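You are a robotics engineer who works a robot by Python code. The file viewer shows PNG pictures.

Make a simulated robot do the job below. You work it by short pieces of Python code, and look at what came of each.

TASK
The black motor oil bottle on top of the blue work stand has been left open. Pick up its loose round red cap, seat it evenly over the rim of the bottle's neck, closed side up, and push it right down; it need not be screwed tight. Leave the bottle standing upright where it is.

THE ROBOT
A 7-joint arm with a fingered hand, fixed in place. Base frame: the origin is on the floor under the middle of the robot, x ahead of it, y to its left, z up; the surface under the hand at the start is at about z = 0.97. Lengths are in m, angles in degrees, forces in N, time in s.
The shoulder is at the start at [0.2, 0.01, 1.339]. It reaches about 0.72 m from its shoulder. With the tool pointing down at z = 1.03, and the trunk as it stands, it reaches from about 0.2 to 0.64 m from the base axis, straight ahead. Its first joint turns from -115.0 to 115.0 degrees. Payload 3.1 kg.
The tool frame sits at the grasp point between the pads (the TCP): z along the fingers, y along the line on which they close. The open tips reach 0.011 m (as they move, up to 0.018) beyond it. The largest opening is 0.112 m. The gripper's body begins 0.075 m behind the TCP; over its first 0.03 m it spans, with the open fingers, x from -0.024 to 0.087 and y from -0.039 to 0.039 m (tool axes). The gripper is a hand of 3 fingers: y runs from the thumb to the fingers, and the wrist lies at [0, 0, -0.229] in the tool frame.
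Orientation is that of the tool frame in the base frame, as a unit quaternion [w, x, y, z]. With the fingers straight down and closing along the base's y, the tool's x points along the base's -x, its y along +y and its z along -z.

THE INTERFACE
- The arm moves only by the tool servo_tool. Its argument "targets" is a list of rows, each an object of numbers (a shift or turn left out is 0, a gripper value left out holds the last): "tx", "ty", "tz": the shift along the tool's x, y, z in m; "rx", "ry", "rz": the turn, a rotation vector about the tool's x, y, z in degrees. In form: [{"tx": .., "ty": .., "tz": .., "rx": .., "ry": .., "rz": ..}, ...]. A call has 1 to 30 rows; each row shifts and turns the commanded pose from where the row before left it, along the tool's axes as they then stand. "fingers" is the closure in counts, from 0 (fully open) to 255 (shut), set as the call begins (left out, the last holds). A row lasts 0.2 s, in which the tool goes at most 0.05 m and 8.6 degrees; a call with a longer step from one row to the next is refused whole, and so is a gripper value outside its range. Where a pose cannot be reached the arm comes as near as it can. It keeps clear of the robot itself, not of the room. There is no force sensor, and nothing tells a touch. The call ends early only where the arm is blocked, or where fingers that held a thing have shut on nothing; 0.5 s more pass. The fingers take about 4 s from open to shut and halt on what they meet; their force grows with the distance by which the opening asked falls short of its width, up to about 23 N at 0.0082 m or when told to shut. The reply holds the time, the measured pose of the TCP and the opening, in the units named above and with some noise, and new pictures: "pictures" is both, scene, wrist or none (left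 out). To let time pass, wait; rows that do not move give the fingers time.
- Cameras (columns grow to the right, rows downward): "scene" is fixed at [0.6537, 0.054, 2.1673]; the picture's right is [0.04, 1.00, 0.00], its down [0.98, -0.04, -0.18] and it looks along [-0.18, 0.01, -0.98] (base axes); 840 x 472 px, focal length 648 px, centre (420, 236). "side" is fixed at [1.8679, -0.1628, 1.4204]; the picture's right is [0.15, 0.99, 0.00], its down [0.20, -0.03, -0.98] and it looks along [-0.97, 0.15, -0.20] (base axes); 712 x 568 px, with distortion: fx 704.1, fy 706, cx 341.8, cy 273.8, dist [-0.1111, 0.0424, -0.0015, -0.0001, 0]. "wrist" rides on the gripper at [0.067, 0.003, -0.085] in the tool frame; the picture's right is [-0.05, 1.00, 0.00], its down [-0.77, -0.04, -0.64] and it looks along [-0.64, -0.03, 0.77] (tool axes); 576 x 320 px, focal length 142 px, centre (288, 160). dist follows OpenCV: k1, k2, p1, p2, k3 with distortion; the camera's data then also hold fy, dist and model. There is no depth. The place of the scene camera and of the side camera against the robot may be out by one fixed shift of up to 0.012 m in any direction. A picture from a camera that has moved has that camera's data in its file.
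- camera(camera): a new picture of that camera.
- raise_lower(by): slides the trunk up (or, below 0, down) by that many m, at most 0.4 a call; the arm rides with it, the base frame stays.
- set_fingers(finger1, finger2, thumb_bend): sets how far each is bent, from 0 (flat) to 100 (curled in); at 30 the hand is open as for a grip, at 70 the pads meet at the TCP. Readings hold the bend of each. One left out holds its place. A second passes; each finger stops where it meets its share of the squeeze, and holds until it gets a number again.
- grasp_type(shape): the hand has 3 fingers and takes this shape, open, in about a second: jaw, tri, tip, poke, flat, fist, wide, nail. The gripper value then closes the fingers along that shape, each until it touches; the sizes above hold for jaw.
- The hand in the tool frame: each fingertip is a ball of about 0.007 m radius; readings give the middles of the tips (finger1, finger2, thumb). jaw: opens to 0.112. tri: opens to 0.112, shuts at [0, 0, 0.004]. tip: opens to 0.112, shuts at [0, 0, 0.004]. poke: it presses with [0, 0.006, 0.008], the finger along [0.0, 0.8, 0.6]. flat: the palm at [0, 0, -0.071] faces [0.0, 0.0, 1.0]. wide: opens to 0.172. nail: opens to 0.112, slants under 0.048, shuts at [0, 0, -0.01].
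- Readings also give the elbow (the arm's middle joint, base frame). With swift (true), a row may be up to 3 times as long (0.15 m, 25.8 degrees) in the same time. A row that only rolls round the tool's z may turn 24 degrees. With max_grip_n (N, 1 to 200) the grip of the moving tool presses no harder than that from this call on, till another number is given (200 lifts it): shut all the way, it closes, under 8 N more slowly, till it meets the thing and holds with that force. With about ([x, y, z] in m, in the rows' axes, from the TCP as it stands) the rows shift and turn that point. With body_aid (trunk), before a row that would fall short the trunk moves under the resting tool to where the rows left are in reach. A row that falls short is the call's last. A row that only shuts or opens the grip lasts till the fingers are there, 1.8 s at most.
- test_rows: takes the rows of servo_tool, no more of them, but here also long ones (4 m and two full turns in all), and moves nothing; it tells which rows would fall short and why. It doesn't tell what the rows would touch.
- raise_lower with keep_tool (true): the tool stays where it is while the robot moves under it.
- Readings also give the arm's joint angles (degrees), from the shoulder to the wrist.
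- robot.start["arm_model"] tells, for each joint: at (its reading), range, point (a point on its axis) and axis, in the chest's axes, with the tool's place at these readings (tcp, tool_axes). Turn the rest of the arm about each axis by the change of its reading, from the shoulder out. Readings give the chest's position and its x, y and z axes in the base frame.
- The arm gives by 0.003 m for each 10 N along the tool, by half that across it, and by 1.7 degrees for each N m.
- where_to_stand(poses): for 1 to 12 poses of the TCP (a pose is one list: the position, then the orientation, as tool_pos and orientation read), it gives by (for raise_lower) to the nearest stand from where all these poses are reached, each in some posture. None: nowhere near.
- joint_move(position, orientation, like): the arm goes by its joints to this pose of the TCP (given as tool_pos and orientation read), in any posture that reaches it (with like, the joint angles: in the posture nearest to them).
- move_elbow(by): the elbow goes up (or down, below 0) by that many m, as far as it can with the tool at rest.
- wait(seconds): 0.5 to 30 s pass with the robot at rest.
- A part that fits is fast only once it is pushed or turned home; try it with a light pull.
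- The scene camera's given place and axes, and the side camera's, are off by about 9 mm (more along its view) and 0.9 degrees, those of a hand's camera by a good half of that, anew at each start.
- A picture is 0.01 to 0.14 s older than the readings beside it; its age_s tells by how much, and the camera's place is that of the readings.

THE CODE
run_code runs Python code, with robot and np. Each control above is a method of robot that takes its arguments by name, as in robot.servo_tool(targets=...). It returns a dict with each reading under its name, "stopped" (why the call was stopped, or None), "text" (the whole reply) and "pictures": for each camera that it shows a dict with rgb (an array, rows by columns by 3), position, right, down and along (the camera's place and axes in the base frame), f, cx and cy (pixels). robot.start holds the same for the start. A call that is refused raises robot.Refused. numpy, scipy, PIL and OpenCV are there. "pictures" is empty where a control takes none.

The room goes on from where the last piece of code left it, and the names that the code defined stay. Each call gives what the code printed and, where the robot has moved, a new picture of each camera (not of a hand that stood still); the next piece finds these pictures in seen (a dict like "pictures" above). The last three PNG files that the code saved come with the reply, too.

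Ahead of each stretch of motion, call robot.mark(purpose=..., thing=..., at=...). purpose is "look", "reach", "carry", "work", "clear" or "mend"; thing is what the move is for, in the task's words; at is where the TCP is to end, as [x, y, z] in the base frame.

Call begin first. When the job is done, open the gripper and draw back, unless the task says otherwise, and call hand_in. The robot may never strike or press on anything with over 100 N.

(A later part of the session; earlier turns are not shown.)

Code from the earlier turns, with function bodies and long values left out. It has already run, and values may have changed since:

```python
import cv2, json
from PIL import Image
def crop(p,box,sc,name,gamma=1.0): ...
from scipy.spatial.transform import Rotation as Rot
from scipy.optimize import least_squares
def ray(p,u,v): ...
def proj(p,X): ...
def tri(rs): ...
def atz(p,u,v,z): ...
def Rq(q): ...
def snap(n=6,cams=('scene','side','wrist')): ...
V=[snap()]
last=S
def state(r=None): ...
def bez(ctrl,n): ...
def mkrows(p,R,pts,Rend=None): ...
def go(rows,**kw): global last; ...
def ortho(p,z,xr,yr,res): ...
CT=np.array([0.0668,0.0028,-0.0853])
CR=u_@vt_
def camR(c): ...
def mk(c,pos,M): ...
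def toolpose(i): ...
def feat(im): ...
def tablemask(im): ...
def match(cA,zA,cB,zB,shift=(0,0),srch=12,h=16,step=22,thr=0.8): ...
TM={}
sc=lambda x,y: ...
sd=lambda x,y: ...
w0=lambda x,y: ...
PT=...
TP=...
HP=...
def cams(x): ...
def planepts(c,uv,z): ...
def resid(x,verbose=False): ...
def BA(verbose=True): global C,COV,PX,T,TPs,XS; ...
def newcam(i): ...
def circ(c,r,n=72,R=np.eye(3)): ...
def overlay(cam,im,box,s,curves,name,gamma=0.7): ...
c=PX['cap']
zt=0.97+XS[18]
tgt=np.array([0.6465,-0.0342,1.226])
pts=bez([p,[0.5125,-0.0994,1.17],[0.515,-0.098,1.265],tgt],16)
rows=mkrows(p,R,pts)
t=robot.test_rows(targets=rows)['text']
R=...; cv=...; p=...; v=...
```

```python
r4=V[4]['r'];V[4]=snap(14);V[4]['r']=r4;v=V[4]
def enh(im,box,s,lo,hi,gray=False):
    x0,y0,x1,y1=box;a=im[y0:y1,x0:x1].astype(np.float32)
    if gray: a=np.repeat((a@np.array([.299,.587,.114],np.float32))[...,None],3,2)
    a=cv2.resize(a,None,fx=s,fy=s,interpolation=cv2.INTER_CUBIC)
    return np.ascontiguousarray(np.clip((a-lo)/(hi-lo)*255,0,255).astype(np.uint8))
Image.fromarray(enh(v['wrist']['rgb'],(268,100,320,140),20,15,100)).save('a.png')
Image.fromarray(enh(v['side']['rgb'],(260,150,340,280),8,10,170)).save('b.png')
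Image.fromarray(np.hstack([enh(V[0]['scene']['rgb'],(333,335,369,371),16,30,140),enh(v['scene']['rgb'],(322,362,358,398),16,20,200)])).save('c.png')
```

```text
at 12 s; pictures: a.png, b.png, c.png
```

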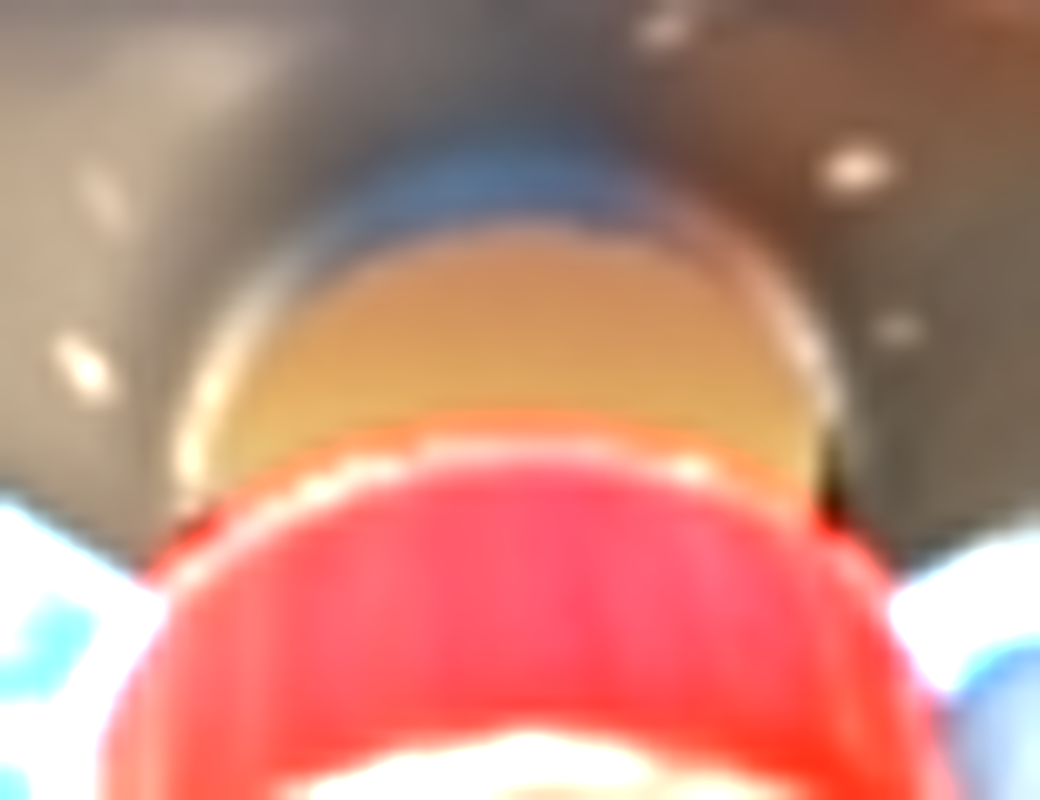

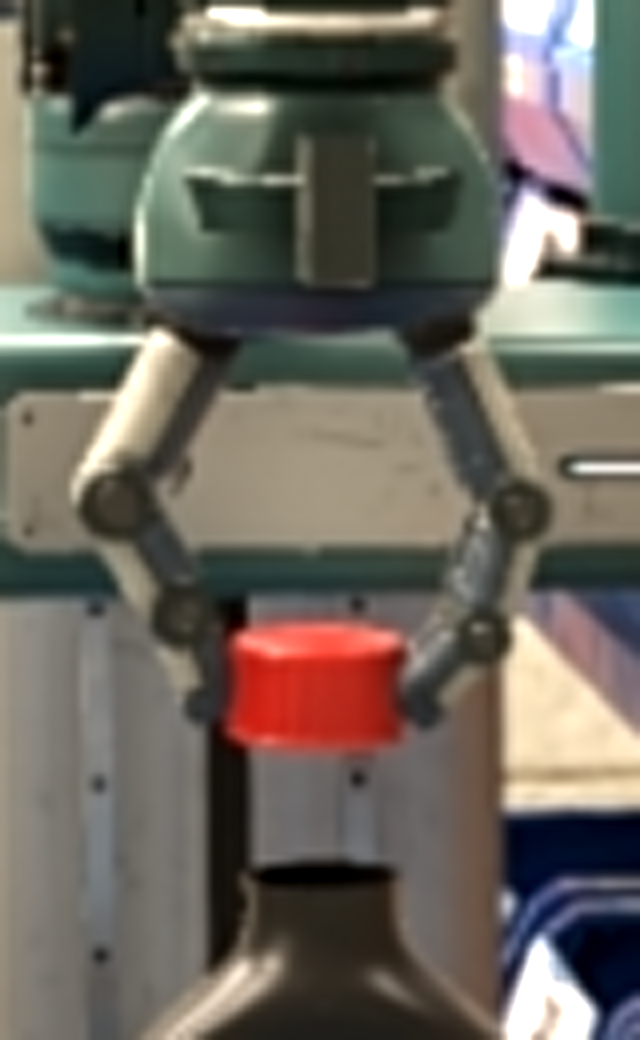

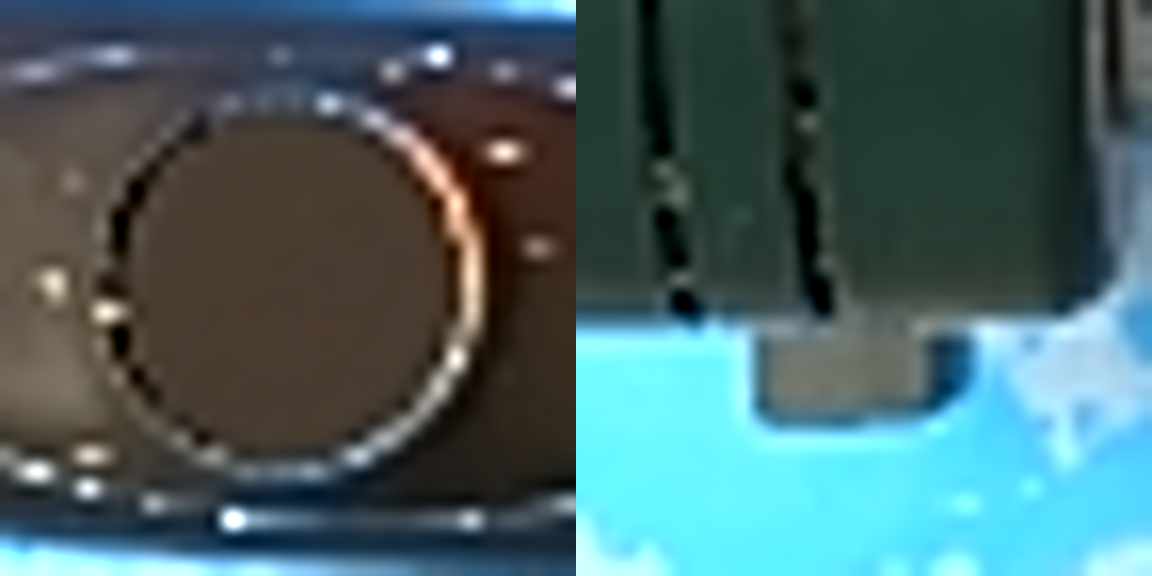

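```python
zt=0.97+XS[18]
TM['w3']=match(C['scene'],zt,newcam(3),zt,srch=6)
TM['w4']=match(C['scene'],zt,newcam(4),zt,srch=6)
PT['neck'][0]=('scene',350.95,352.75)
HP['blkTL']+= [('side',4,260+310/8,150+135/8),('scene',4,322+(754-576)/16,362+420/16)]
HP['blkTR']+= [('side',4,260+374/8,150+135/8),('scene',4,322+(930-576)/16,362+414/16)]
BA(False)
rim=np.array([(225,450),(250,350),(320,285),(400,243),(525,222),(640,243),(720,285),(790,370),(815,470)])/20+(268,100)
def fitcirc(Q):
    s=least_squares(lambda a:np.linalg.norm(Q[:,:2]-a[:2],axis=1)-a[2],[*PX['neck'][:2],0.016]);return s.x,s.fun
for dz in(-0.001,0,0.001):
    Q=planepts(C['w4'],rim,PX['neck'][2]+dz);print(dz,fitcirc(Q)[0],Q[:,0].min()+0.0157)
print('scene r',np.linalg.norm(atz(C['scene'],350.95+10.5,352.75,PX['neck'][2])-atz(C['scene'],350.95,352.75,PX['neck'][2])))
from scipy.ndimage import map_coordinates
def capedge(im,c0,rmax,n=72):
    f=im[...,0]-(im[...,1]+im[...,2])/2;out=[]
    for a in np.linspace(0,2*np.pi,n,endpoint=False):
        rr=np.arange(rmax*0.5,rmax,0.1);u=c0[0]+rr*np.cos(a);w=c0[1]+rr*np.sin(a)
        g=map_coordinates(f,[w-.5,u-.5],order=3);d=np.gradient(g);k=d.argmin()
        lo,hi=max(0,k-15),k+16;ww=np.clip(-d[lo:hi],0,None)**2;r_=(rr[lo:hi]*ww).sum()/ww.sum()
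        out.append((c0[0]+r_*np.cos(a),c0[1]+r_*np.sin(a)))
    return np.array(out)
def capmodel(a,r,h,p,R):
    Rc=Rot.from_rotvec([a[3],a[4],0]).as_matrix()
    L=np.vstack([circ([0,0,0],r-0.0015,120),circ([0,0,0.0015],r,120),circ([0,0,h],r,120)])
    return (L@Rc.T+a[:3])@R.T+p
def sil(cam,X,E):
    H=cv2.convexHull((proj(cam,X)*1).astype(np.float32),returnPoints=False)[:,0];U=proj(cam,X)[H]
    e=np.roll(U,-1,0)-U;nn=np.stack([e[:,1],-e[:,0]],1);nn/=np.linalg.norm(nn,axis=1)[:,None]
    if ((U.mean(0)-U[0])@nn[0])>0: nn=-nn
    return ((E[:,None]-U[None])*nn[None]).sum(2).max(1)
E={i:capedge(V[i]['wrist']['rgb'],(294,149),33) for i in(2,3,4)}
# on the table: level, bottom on the surface
zt=0.97+XS[18]
s=least_squares(lambda a:sil(C['w2'],capmodel(np.r_[a[:2],T[2][0][2]-zt-a[3],0,0],a[2],a[3],*T[2]),E[2]),[0,0,0.019,0.02],x_scale=.001,loss='soft_l1',f_scale=.3);print('table',s.x,s.fun.std())
rc,hc=s.x[2:]
for i in(2,3,4):
    s=least_squares(lambda a:sil(C['w%d'%i],capmodel(a,rc,hc,*T[i]),E[i]),[0,0,-0.004,0,0],x_scale=[.001]*3+[.03]*2,loss='soft_l1',f_scale=.3);print(i,s.x[:3],np.degrees(s.x[3:]),s.fun.std())
capA=s.x
print('neck in tool',T[4][1].T@(PX['neck']-T[4][0]),T[4])
cv=[(capmodel(capA,rc,hc,*T[4])[::2],(0,255,0)),(circ(PX['neck'],0.0157),(0,255,255))]
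overlay(C['w4'],v['wrist']['rgb'],(250,100,340,190),11,cv,'a.png',0.6)
_=overlay(C['side'],v['side']['rgb'],(275,220,325,275),18,cv,'b.png')
```

```text
par [-0.0047  0.0069  0.0074  0.0081 -0.0025  0.0012  0.0018  0.0024 -0.0084
  0.0055 -0.0051 -0.0044  0.0011 -0.0059 -0.0041  0.0001 -0.0013 -0.0124
 -0.0009 -0.0001  0.0007 -0.    ] 
sd [0.0024 0.0016 0.0025 0.0013 0.002  0.0017 0.0023 0.0025 0.0022 0.0007
 0.0008 0.0018 0.0005 0.0004 0.0019 0.001  0.0009 0.0018 0.0019 0.0004
 0.0018 0.003 ]
cap [ 0.5112 -0.0993  0.9886] [0.0008 0.0005 0.002 ]
neck [ 0.6457 -0.0356  1.1789] [0.0009 0.0007 0.002 ]
[array([0.4479, 0.2382, 1.1953]), array([ 0.5062, -0.1014,  1.0606]), array([ 0.5119, -0.0977,  0.9846]), array([ 0.5117, -0.0994,  0.9853]), array([ 0.6458, -0.0358,  1.2259])]
-0.001 [ 0.6449 -0.0355  0.0158] 0.6449808641992654
0 [ 0.6444 -0.0356  0.0157] 0.6446064392537203
0.001 [ 0.6439 -0.0356  0.0156] 0.6442320143081753
scene r 0.01584687978780473
table [ 0.0011 -0.0019  0.0189  0.023 ] 1.0010096146944834
2 [ 0.0008 -0.0018 -0.0075] [0.6564 1.1078] 0.9835579566835478
3 [ 0.0004 -0.0014 -0.0067] [0.7755 2.0522] 0.9614816145603086
4 [ 0.001  -0.0005 -0.0077] [1.3522 0.9034] 0.3609083957815996
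neck in tool [0.0001 0.0002 0.047 ] (array([ 0.6458, -0.0358,  1.2259]), array([[-1.    , -0.0026,  0.0003],
       [-0.0026,  1.    , -0.002 ],
       [-0.0003, -0.002 , -1.    ]]))
at 12 s; pictures: a.png, b.png
```

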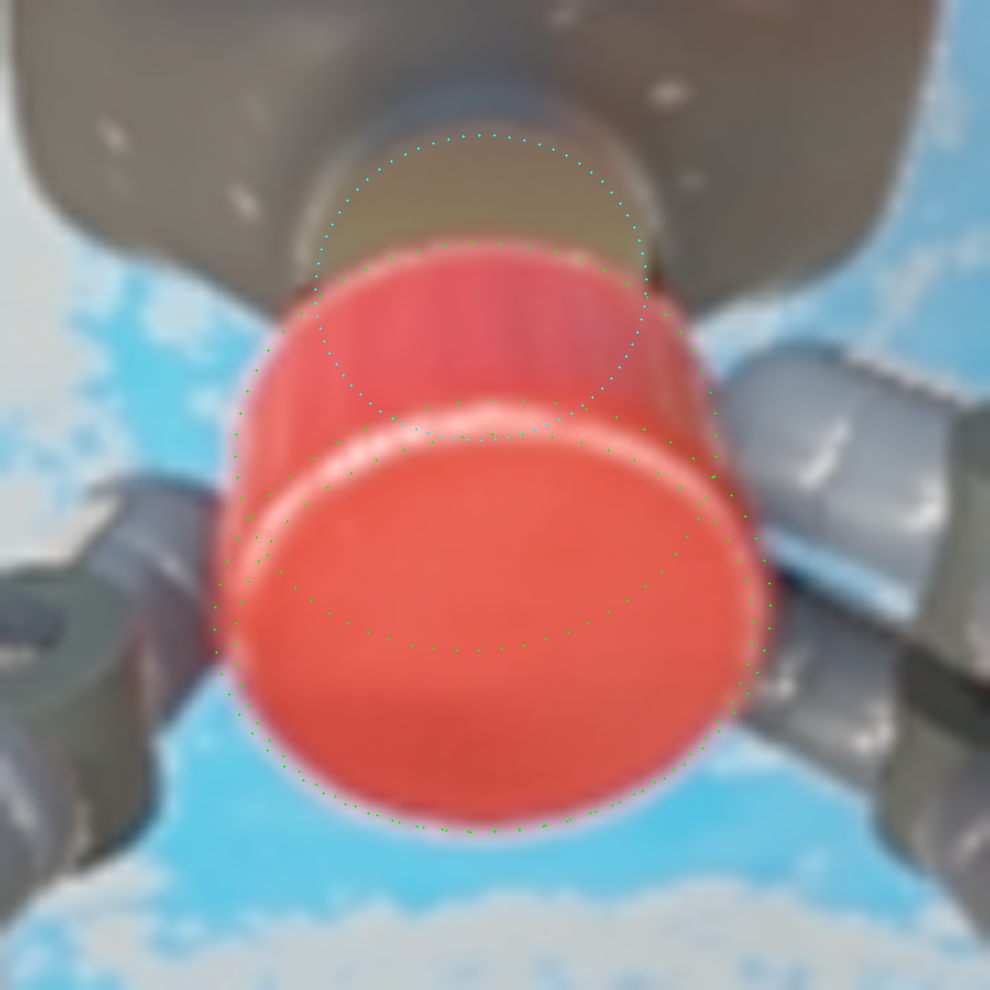

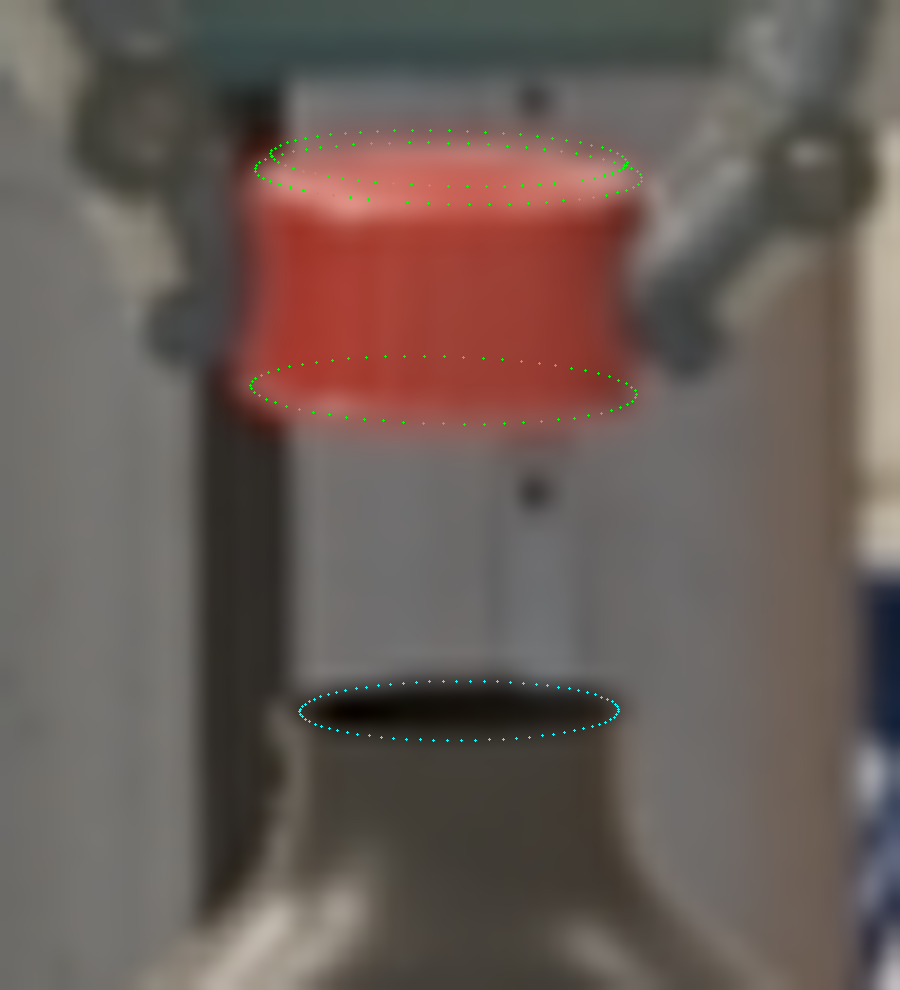

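```python
robot.mark(purpose='carry',thing='red cap',at=[0.6458,-0.0349,1.1975])
go([dict(ty=0.0003,tz=0.005),dict(ty=0.0004,tz=0.009),dict(ty=0.0002,tz=0.008),dict(tz=0.0045),dict(tz=0.002)])
def check(n=8):
    V.append(snap(n));V[-1]['r']=last;v=V[-1];i=len(V)-1
    p,R=toolpose(i);c=newcam(i)
    # refine the tool's pose on the stand's paint marks
    m=match(C['scene'],zt,c,zt,srch=6);X=planepts(C['scene'],m[:,0],zt)
    def cam(e):
        R2=Rot.from_rotvec(e[3:]).as_matrix()@R;p2=p+e[:3]
        return mk(v['wrist'],p2+R2@(CT+XS[12:15]),R2@Rot.from_rotvec(XS[15:18]).as_matrix()@CR),p2,R2
    s=least_squares(lambda e:np.r_[(proj(cam(e)[0],X)-m[:,1]).ravel()/.5,e[:3]/.0006,e[3:]/.002],np.zeros(6),x_scale=.001,loss='soft_l1')
    c,p2,R2=cam(s.x);print('tool',p,p2)
    u=proj(c,p2+R2@np.array([0.001,0,0.002]))[0]
    Ei=capedge(v['wrist']['rgb'],u,34)
    s=least_squares(lambda a:sil(c,capmodel(a,rc,hc,p2,R2),Ei),[0,0,-0.006,0,0],x_scale=[.001]*3+[.03]*2,loss='soft_l1',f_scale=.3)
    M=capmodel(s.x,rc,hc,p2,R2)
    print('cap in tool',s.x[:3],np.degrees(s.x[3:]),s.fun.std(),'cap bottom',M[240:].mean(0),'neck',PX['neck'])
    cv=[(M[::2],(0,255,0)),(circ(PX['neck'],0.0157),(0,255,255))]
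    overlay(c,v['wrist']['rgb'],(235,90,355,200),8,cv,'a.png',0.6)
    a=overlay(C['side'],v['side']['rgb'],(275,230,325,285),12,cv,None);b=overlay(C['side'],v['side']['rgb'],(275,230,325,285),12,[],None)
    Image.fromarray(np.hstack([a,b])).save('b.png')
check()
```

```text
t: 13.3
tool_pos: [0.6464, -0.0356, 1.1973]
orientation: [0.0, -0.001, 1.0, -0.001]
opening: 0.0316
shape: jaw
bend: [60.0, 60.0, 57.0]
fingertips: [[0.0101, 0.0211, 0.0036], [-0.0102, 0.0208, 0.0033], [-0.0001, -0.0247, 0.0028]]
joint angles: [12.1, -11.3, 58.4, 46.5, -0.1, 75.1, -90.8]
elbow: [0.416, -0.0315, 1.4521]
joints allow a turn about the tool's z of: [270.0, -80.0]
trunk travel left (down, up): [-0.936, 0.054]
chest position: [0.0022, 0.0015, 1.3584]
chest axes: [[1.0, 0.0, -0.0023], [0.0, 1.0, -0.0008], [0.0023, 0.0008, 1.0]]
tool [ 0.6465 -0.0344  1.1969] [ 0.646  -0.0347  1.1973]
cap in tool [ 0.0011 -0.0008 -0.0078] [1.1986 1.196 ] 0.39331087585539104 cap bottom [ 0.6444 -0.036   1.1822] neck [ 0.6457 -0.0356  1.1789]
at 13 s; pictures: scene, wrist, side, a.png, b.png
```

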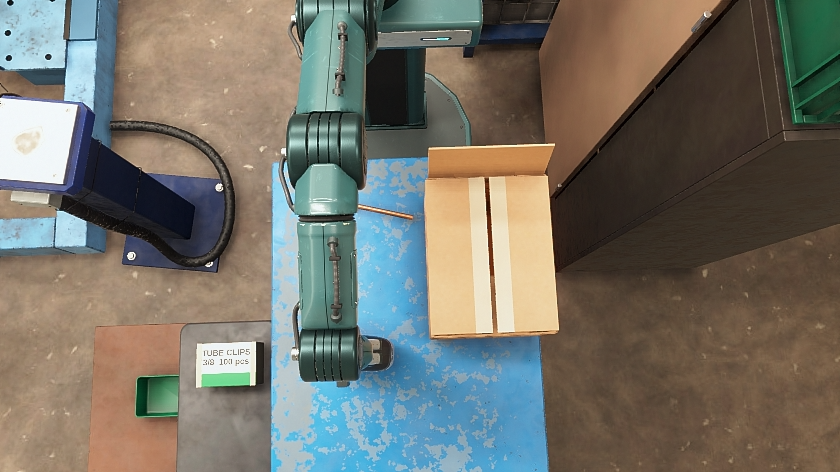

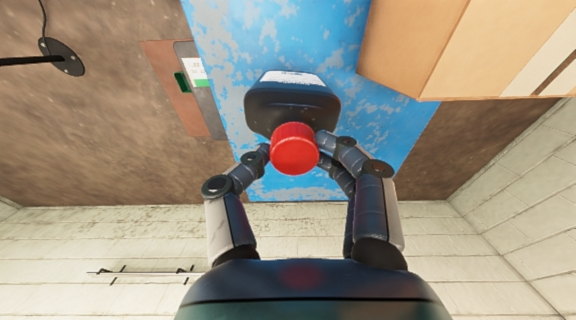

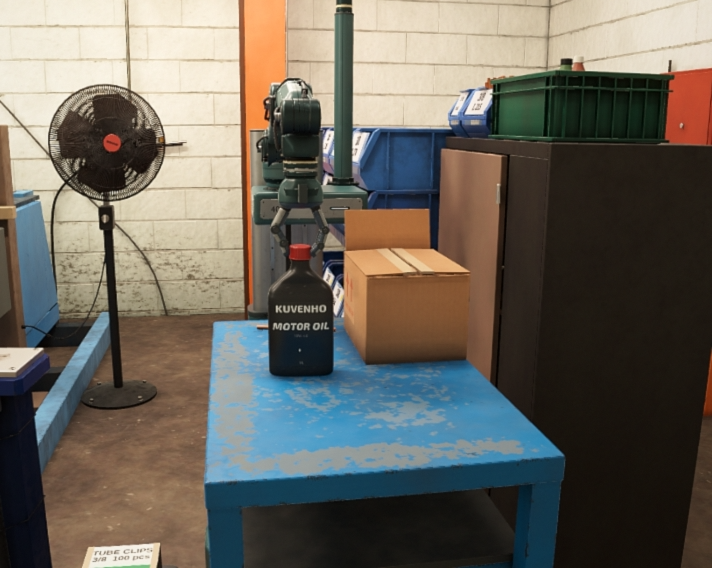

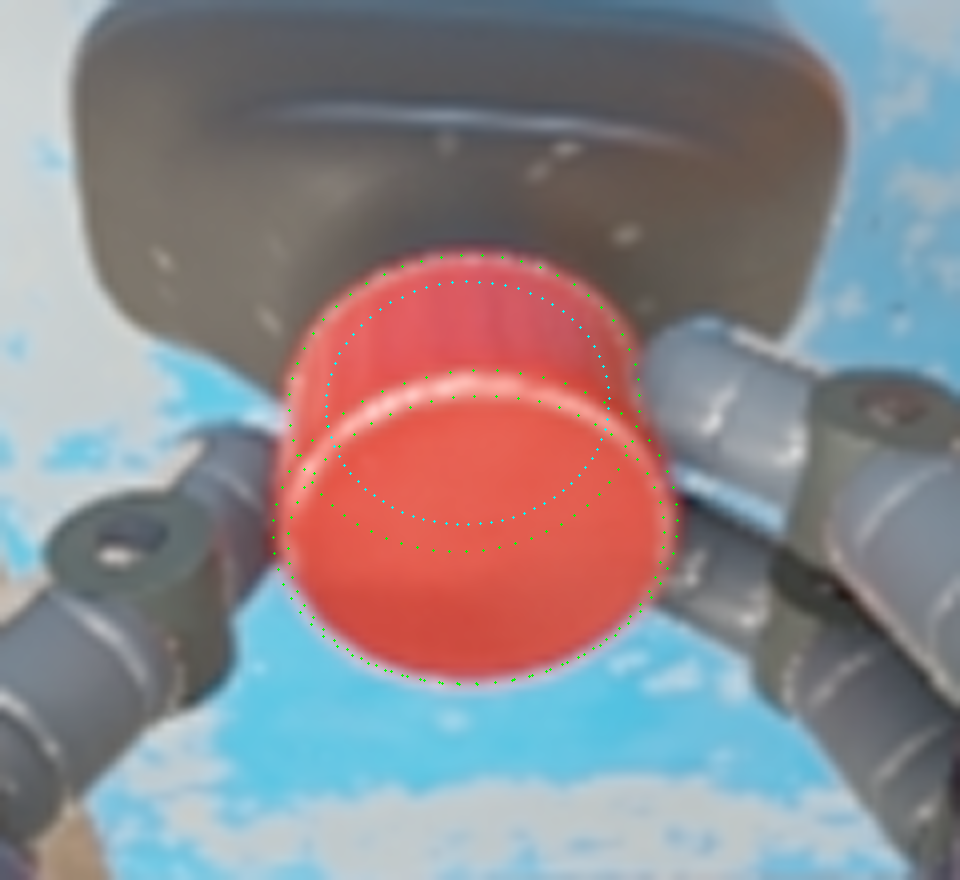

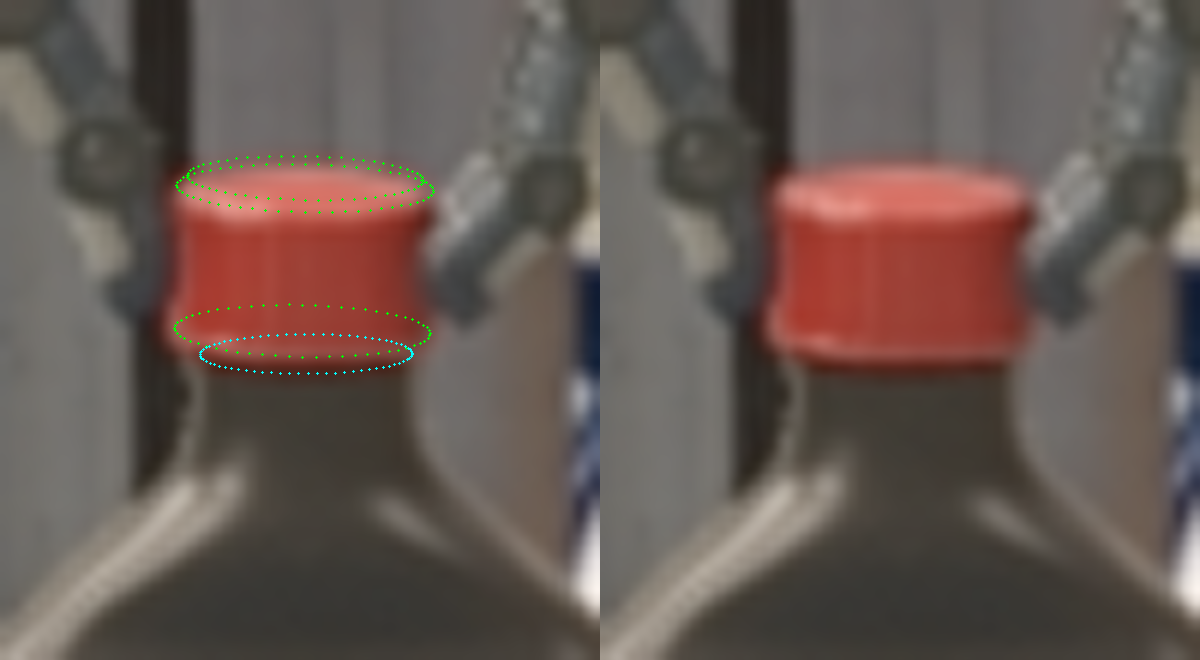

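```python
robot.mark(purpose='carry',thing='red cap',at=[0.6463,-0.0345,1.1815])
go([dict(tx=-0.0003,ty=0.0002,tz=0.002)]+[dict(tz=0.002)]*7)
check()
```

```text
t: 15.4
tool_pos: [0.6464, -0.0352, 1.1891]
orientation: [0.004, -0.001, 1.0, -0.001]
opening: 0.0325
shape: jaw
bend: [60.0, 61.0, 57.0]
fingertips: [[0.0101, 0.0211, 0.0036], [-0.0101, 0.0193, 0.0034], [-0.0001, -0.0247, 0.0028]]
joint angles: [12.2, -11.4, 59.5, 46.6, 0.0, 73.5, -90.9]
elbow: [0.416, -0.0311, 1.4497]
joints allow a turn about the tool's z of: [270.0, -80.0]
trunk travel left (down, up): [-0.936, 0.054]
chest position: [-0.0008, 0.0024, 1.3585]
chest axes: [[1.0, 0.0, 0.0001], [0.0, 1.0, -0.001], [-0.0001, 0.001, 1.0]]
tool [ 0.6456 -0.0345  1.1893] [ 0.6454 -0.0344  1.1898]
cap in tool [ 0.001  -0.0011 -0.0097] [0.9688 2.052 ] 0.38245739551593233 cap bottom [ 0.6437 -0.036   1.1766] neck [ 0.6457 -0.0356  1.1789]
at 15 s; pictures: scene, wrist, side, a.png, b.png
```

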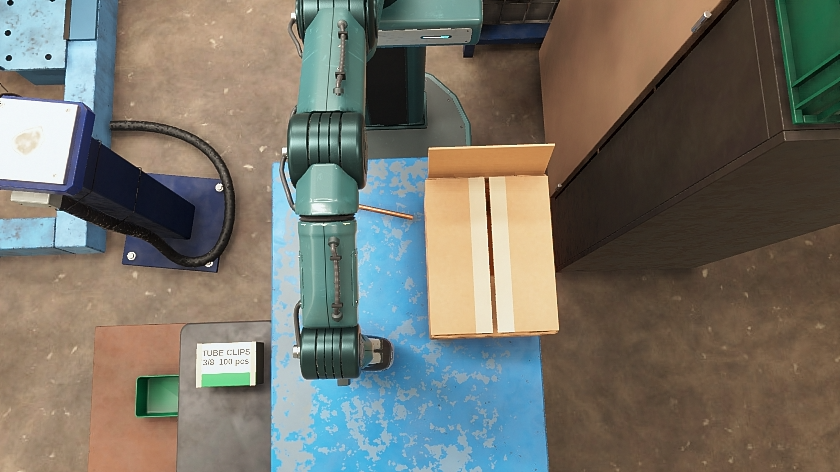

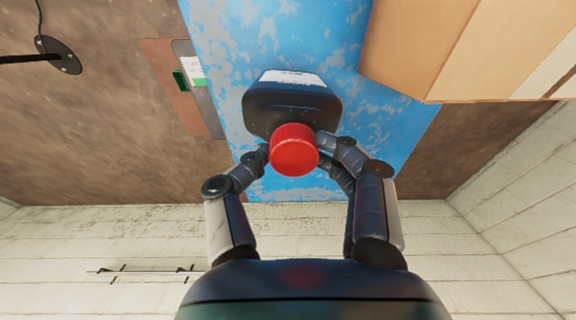

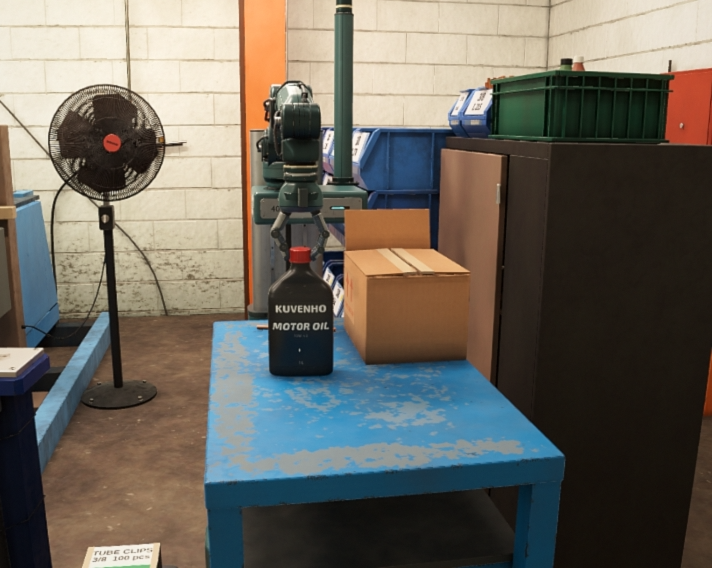

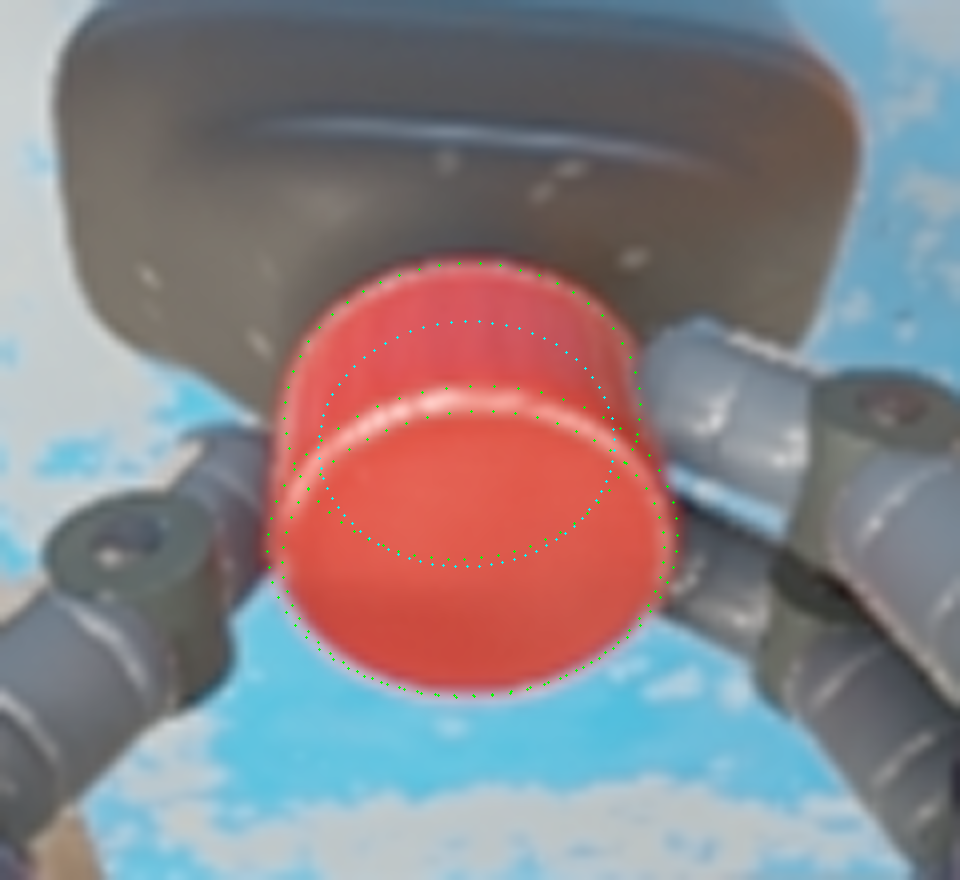

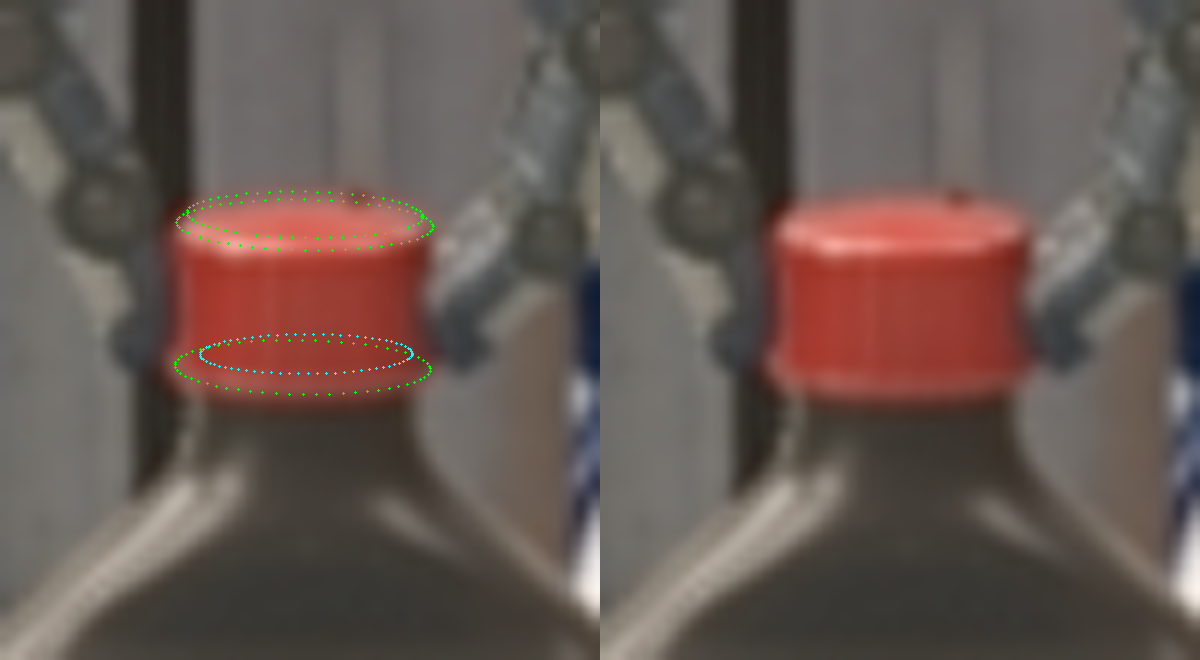

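```python
robot.mark(purpose='work',thing='red cap',at=[0.6463,-0.0345,1.186])
go([dict(tz=0.0015)]*3+[dict(tz=0)]*2)
check()
```

```text
t: 16.4
tool_pos: [0.6448, -0.0341, 1.1892]
orientation: [0.004, -0.001, 1.0, -0.001]
opening: 0.0336
shape: jaw
bend: [61.0, 61.0, 57.0]
fingertips: [[0.0101, 0.0206, 0.0029], [-0.01, 0.0197, 0.0019], [-0.0001, -0.0247, 0.0028]]
joint angles: [12.2, -11.5, 59.5, 47.0, 0.0, 73.0, -90.8]
elbow: [0.4194, -0.0325, 1.4511]
joints allow a turn about the tool's z of: [270.0, -80.0]
trunk travel left (down, up): [-0.936, 0.054]
chest position: [-0.0012, 0.0016, 1.3592]
chest axes: [[1.0, 0.0, 0.0011], [0.0, 1.0, -0.0009], [-0.0011, 0.0009, 1.0]]
tool [ 0.6455 -0.0338  1.1896] [ 0.6453 -0.034   1.1891]
cap in tool [ 0.0008 -0.0013 -0.011 ] [0.8046 2.7174] 0.3740276578166415 cap bottom [ 0.6436 -0.0356  1.1771] neck [ 0.6457 -0.0356  1.1789]
at 16 s; pictures: scene, wrist, side, a.png, b.png
```

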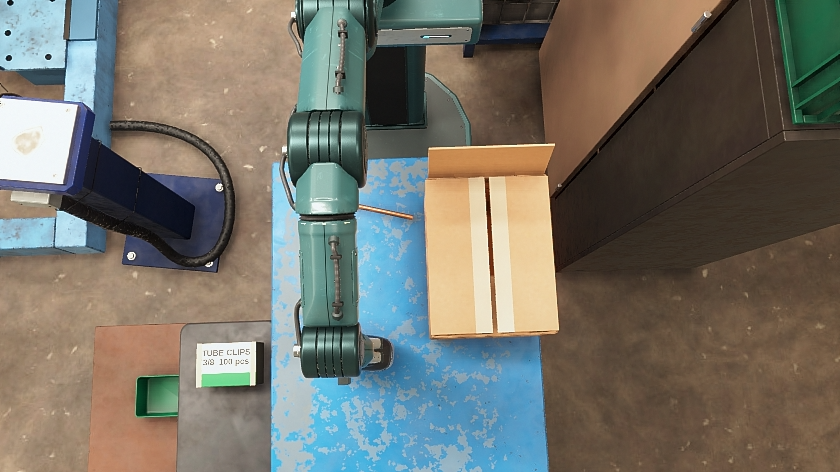

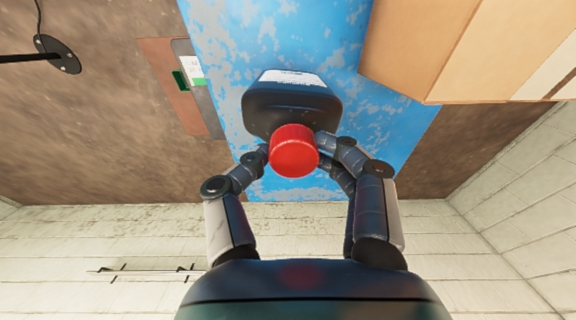

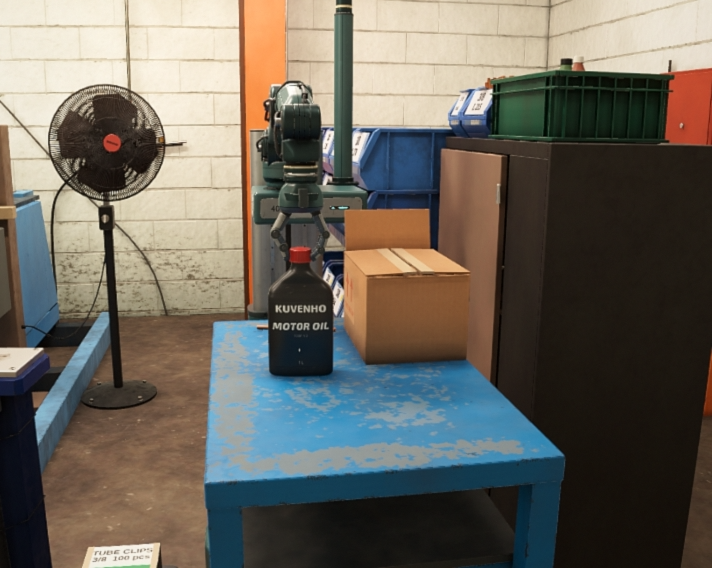

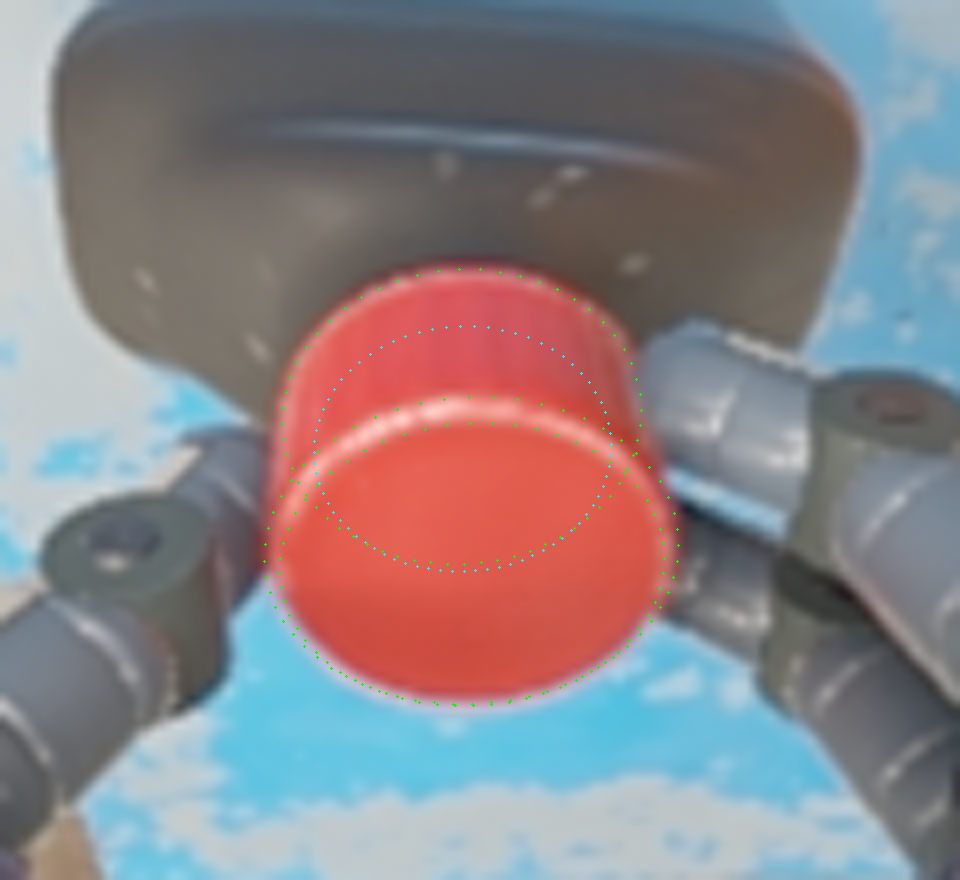

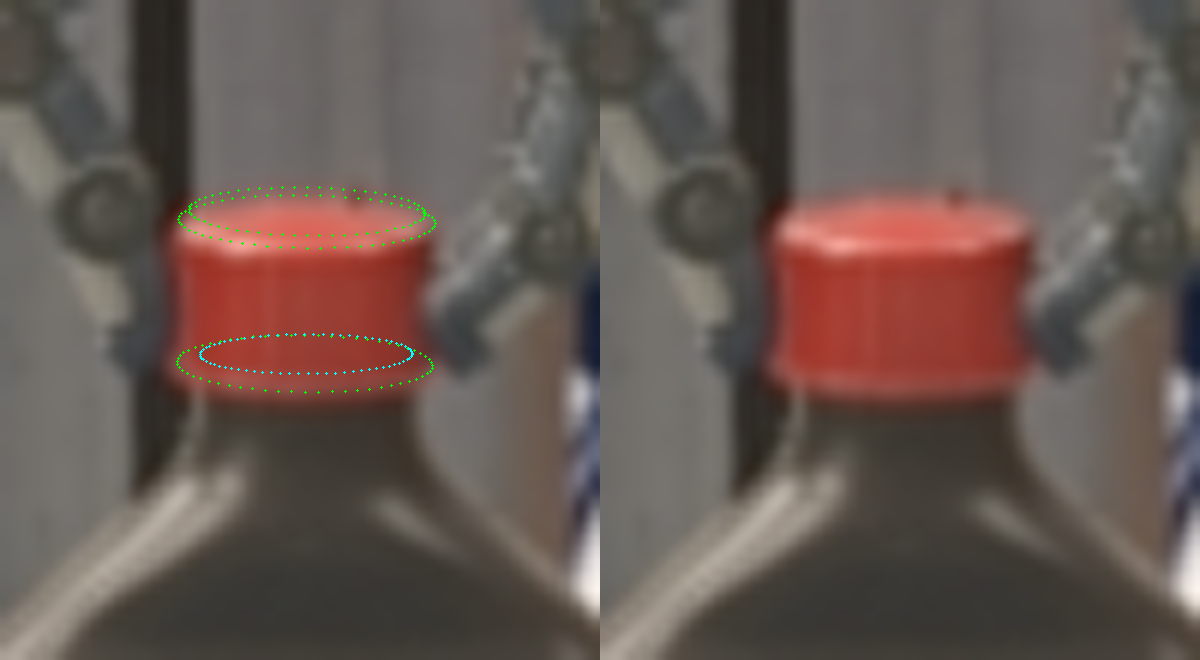

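```python
robot.mark(purpose='work',thing='red cap',at=[0.6463,-0.0345,1.1945])
go([dict(tz=-0.003),dict(tz=-0.004),dict(tz=-0.004),dict(tz=-0.003),dict(tz=-0.002),dict(tz=-0.001),dict(tz=-0.0007)])
check()
def shift(i,j,box,cam='side'):
    x0,y0,x1,y1=box;A=V[i][cam]['rgb'];B=V[j][cam]['rgb']
    yy,xx=np.mgrid[y0:y1,x0:x1];a=A[y0:y1,x0:x1]
    Bc=B[y0-12:y1+12,x0-12:x1+12]
    f=lambda e:(np.stack([map_coordinates(Bc[...,k],[yy-y0+12+e[1],xx-x0+12+e[0]],order=3) for k in range(3)],-1)*e[2]-a).ravel()
    return least_squares(f,[0.01,0.01,1],diff_step=None,loss='soft_l1',f_scale=5).x[:2]
for j in range(5,len(V)): print(j,'label',shift(4,j,(272,300,332,335)),'cap',shift(6,j,(293,245,308,266)))
```

```text
t: 18.3
tool_pos: [0.6454, -0.0346, 1.1952]
orientation: [-0.001, -0.001, 1.0, -0.001]
opening: 0.0329
shape: jaw
bend: [60.0, 61.0, 57.0]
fingertips: [[0.0098, 0.0209, 0.004], [-0.0096, 0.0195, 0.0037], [-0.0001, -0.0247, 0.0028]]
joint angles: [12.2, -11.3, 58.5, 47.0, 0.0, 74.5, -90.9]
elbow: [0.415, -0.032, 1.4535]
joints allow a turn about the tool's z of: [270.0, -80.0]
trunk travel left (down, up): [-0.936, 0.054]
chest position: [0.0033, 0.0009, 1.3578]
chest axes: [[1.0, 0.0, -0.0021], [0.0, 1.0, -0.0008], [0.0021, 0.0008, 1.0]]
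tool [ 0.6454 -0.0341  1.1953] [ 0.6457 -0.0345  1.1951]
cap in tool [ 0.0011 -0.0009 -0.0086] [1.1305 2.308 ] 0.36696054253871296 cap bottom [ 0.6436 -0.0358  1.1808] neck [ 0.6457 -0.0356  1.1789]
5 label [-0.     -0.0001] cap [ 0.0512 -2.8878]
6 label [-0.1678 -0.0602] cap [-0. -0.]
7 label [-0.2484 -0.1286] cap [ 0.109 -0.05 ]
8 label [-0.3938 -0.0744] cap [ 0.0532 -1.9601]
at 18 s; pictures: scene, wrist, side, a.png, b.png
```

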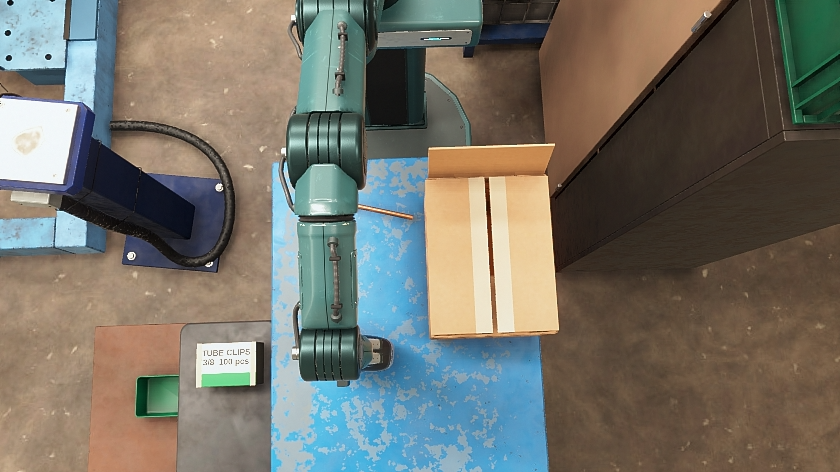

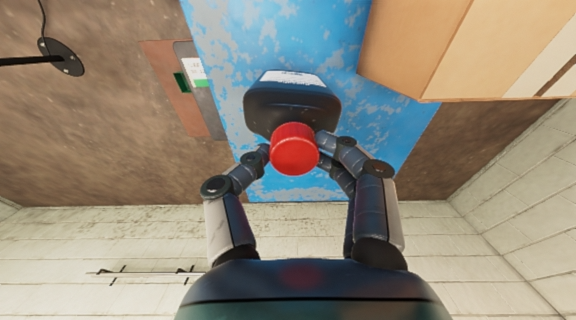

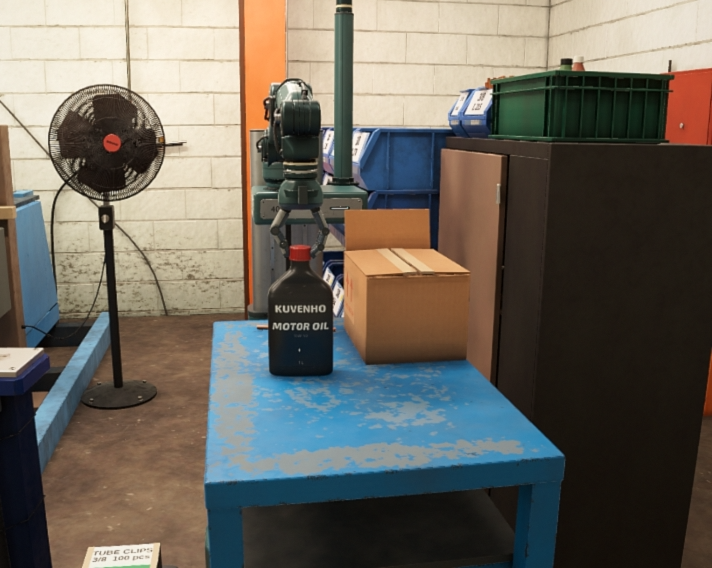

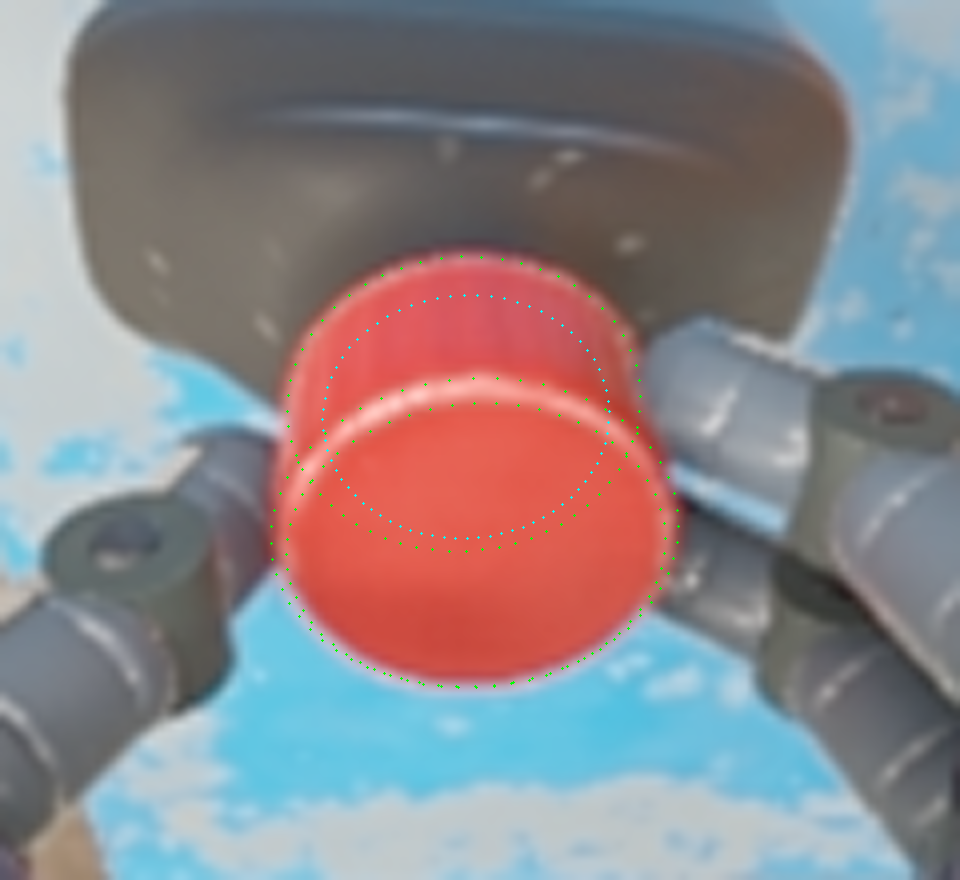

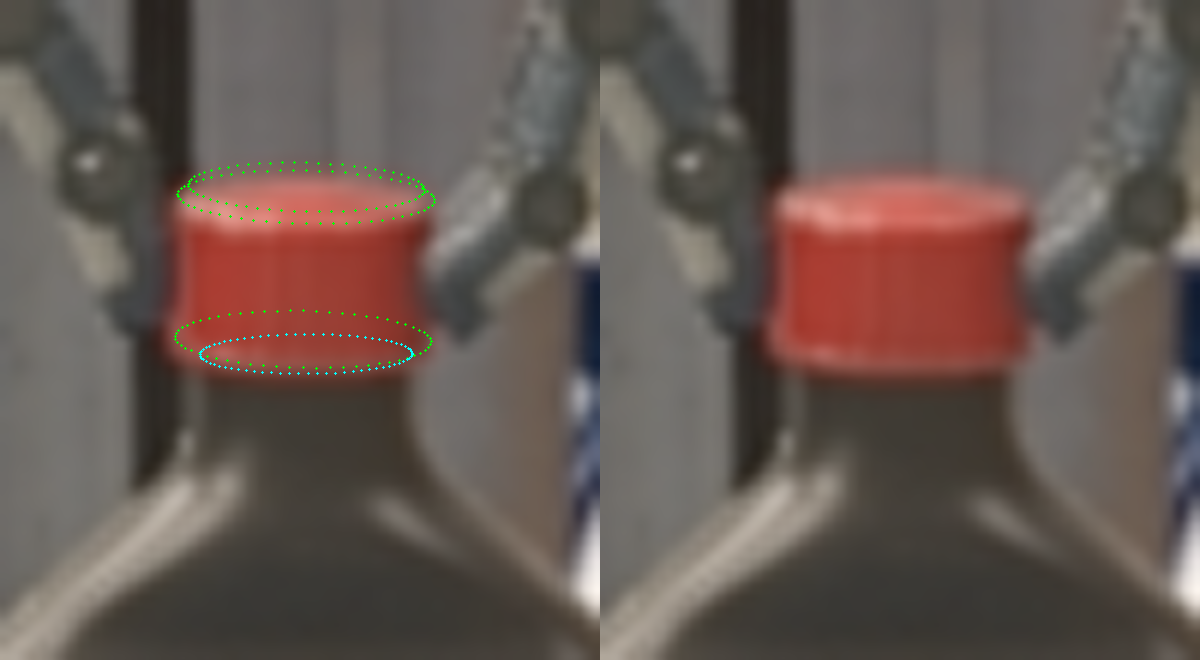

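```python
for j in range(5,len(V)):
    print(j)
    for nm,b in dict(kuv=(274,303,329,316),oil=(271,320,331,333),botL=(264,362,284,380),botR=(320,362,338,380),shL=(264,272,288,296),shR=(312,270,338,296),neckR=(304,266,318,276)).items():
        print('   ',nm,shift(4,j,b).round(2))
    print('    scene end',shift(4,j,(381,336,398,374),'scene').round(2))
Image.fromarray(np.vstack([np.hstack([enh(V[j]['wrist']['rgb'],(235,60,355,190),4,0,200) for j in js]) for js in((4,5,6),(7,8,8))])).save('a.png')
Image.fromarray(np.vstack([np.hstack([enh(V[j]['side']['rgb'],(280,238,320,280),11,10,130,True) for j in js]) for js in((0,4,5),(6,7,8))])).save('b.png')
Image.fromarray(enh(V[0]['wrist']['rgb'],(125,210,175,250),20,0,160)).save('c.png')
```

```text
5
    kuv [-0. -0.]
    oil [ 0. -0.]
    botL [ 0. -0.]
    botR [ 0. -0.]
    shL [-0. -0.]
    shR [ 0. -0.]
    neckR [0.08 0.1 ]
    scene end [ 0.01 -0.01]
6
    kuv [-0.17 -0.06]
    oil [-0.17 -0.06]
    botL [-0.08 -0.15]
    botR [-0.18  0.03]
    shL [-0.02 -0.09]
    shR [-0.01  0.01]
    neckR [0.22 0.21]
    scene end [-0.01 -0.17]
7
    kuv [-0.24 -0.13]
    oil [-0.25 -0.13]
    botL [-0.16 -0.23]
    botR [-0.33  0.04]
    shL [-0.03 -0.17]
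    shR [ 0.   -0.01]
    neckR [0.26 0.15]
    scene end [-0.02 -0.33]
8
    kuv [-0.41 -0.07]
    oil [-0.37 -0.08]
    botL [-0.16 -0.22]
    botR [-0.33  0.02]
    shL [-0.14 -0.21]
    shR [-0.02  0.03]
    neckR [-0.03  0.08]
    scene end [-0.07 -0.11]
at 18 s; pictures: a.png, b.png, c.png
```

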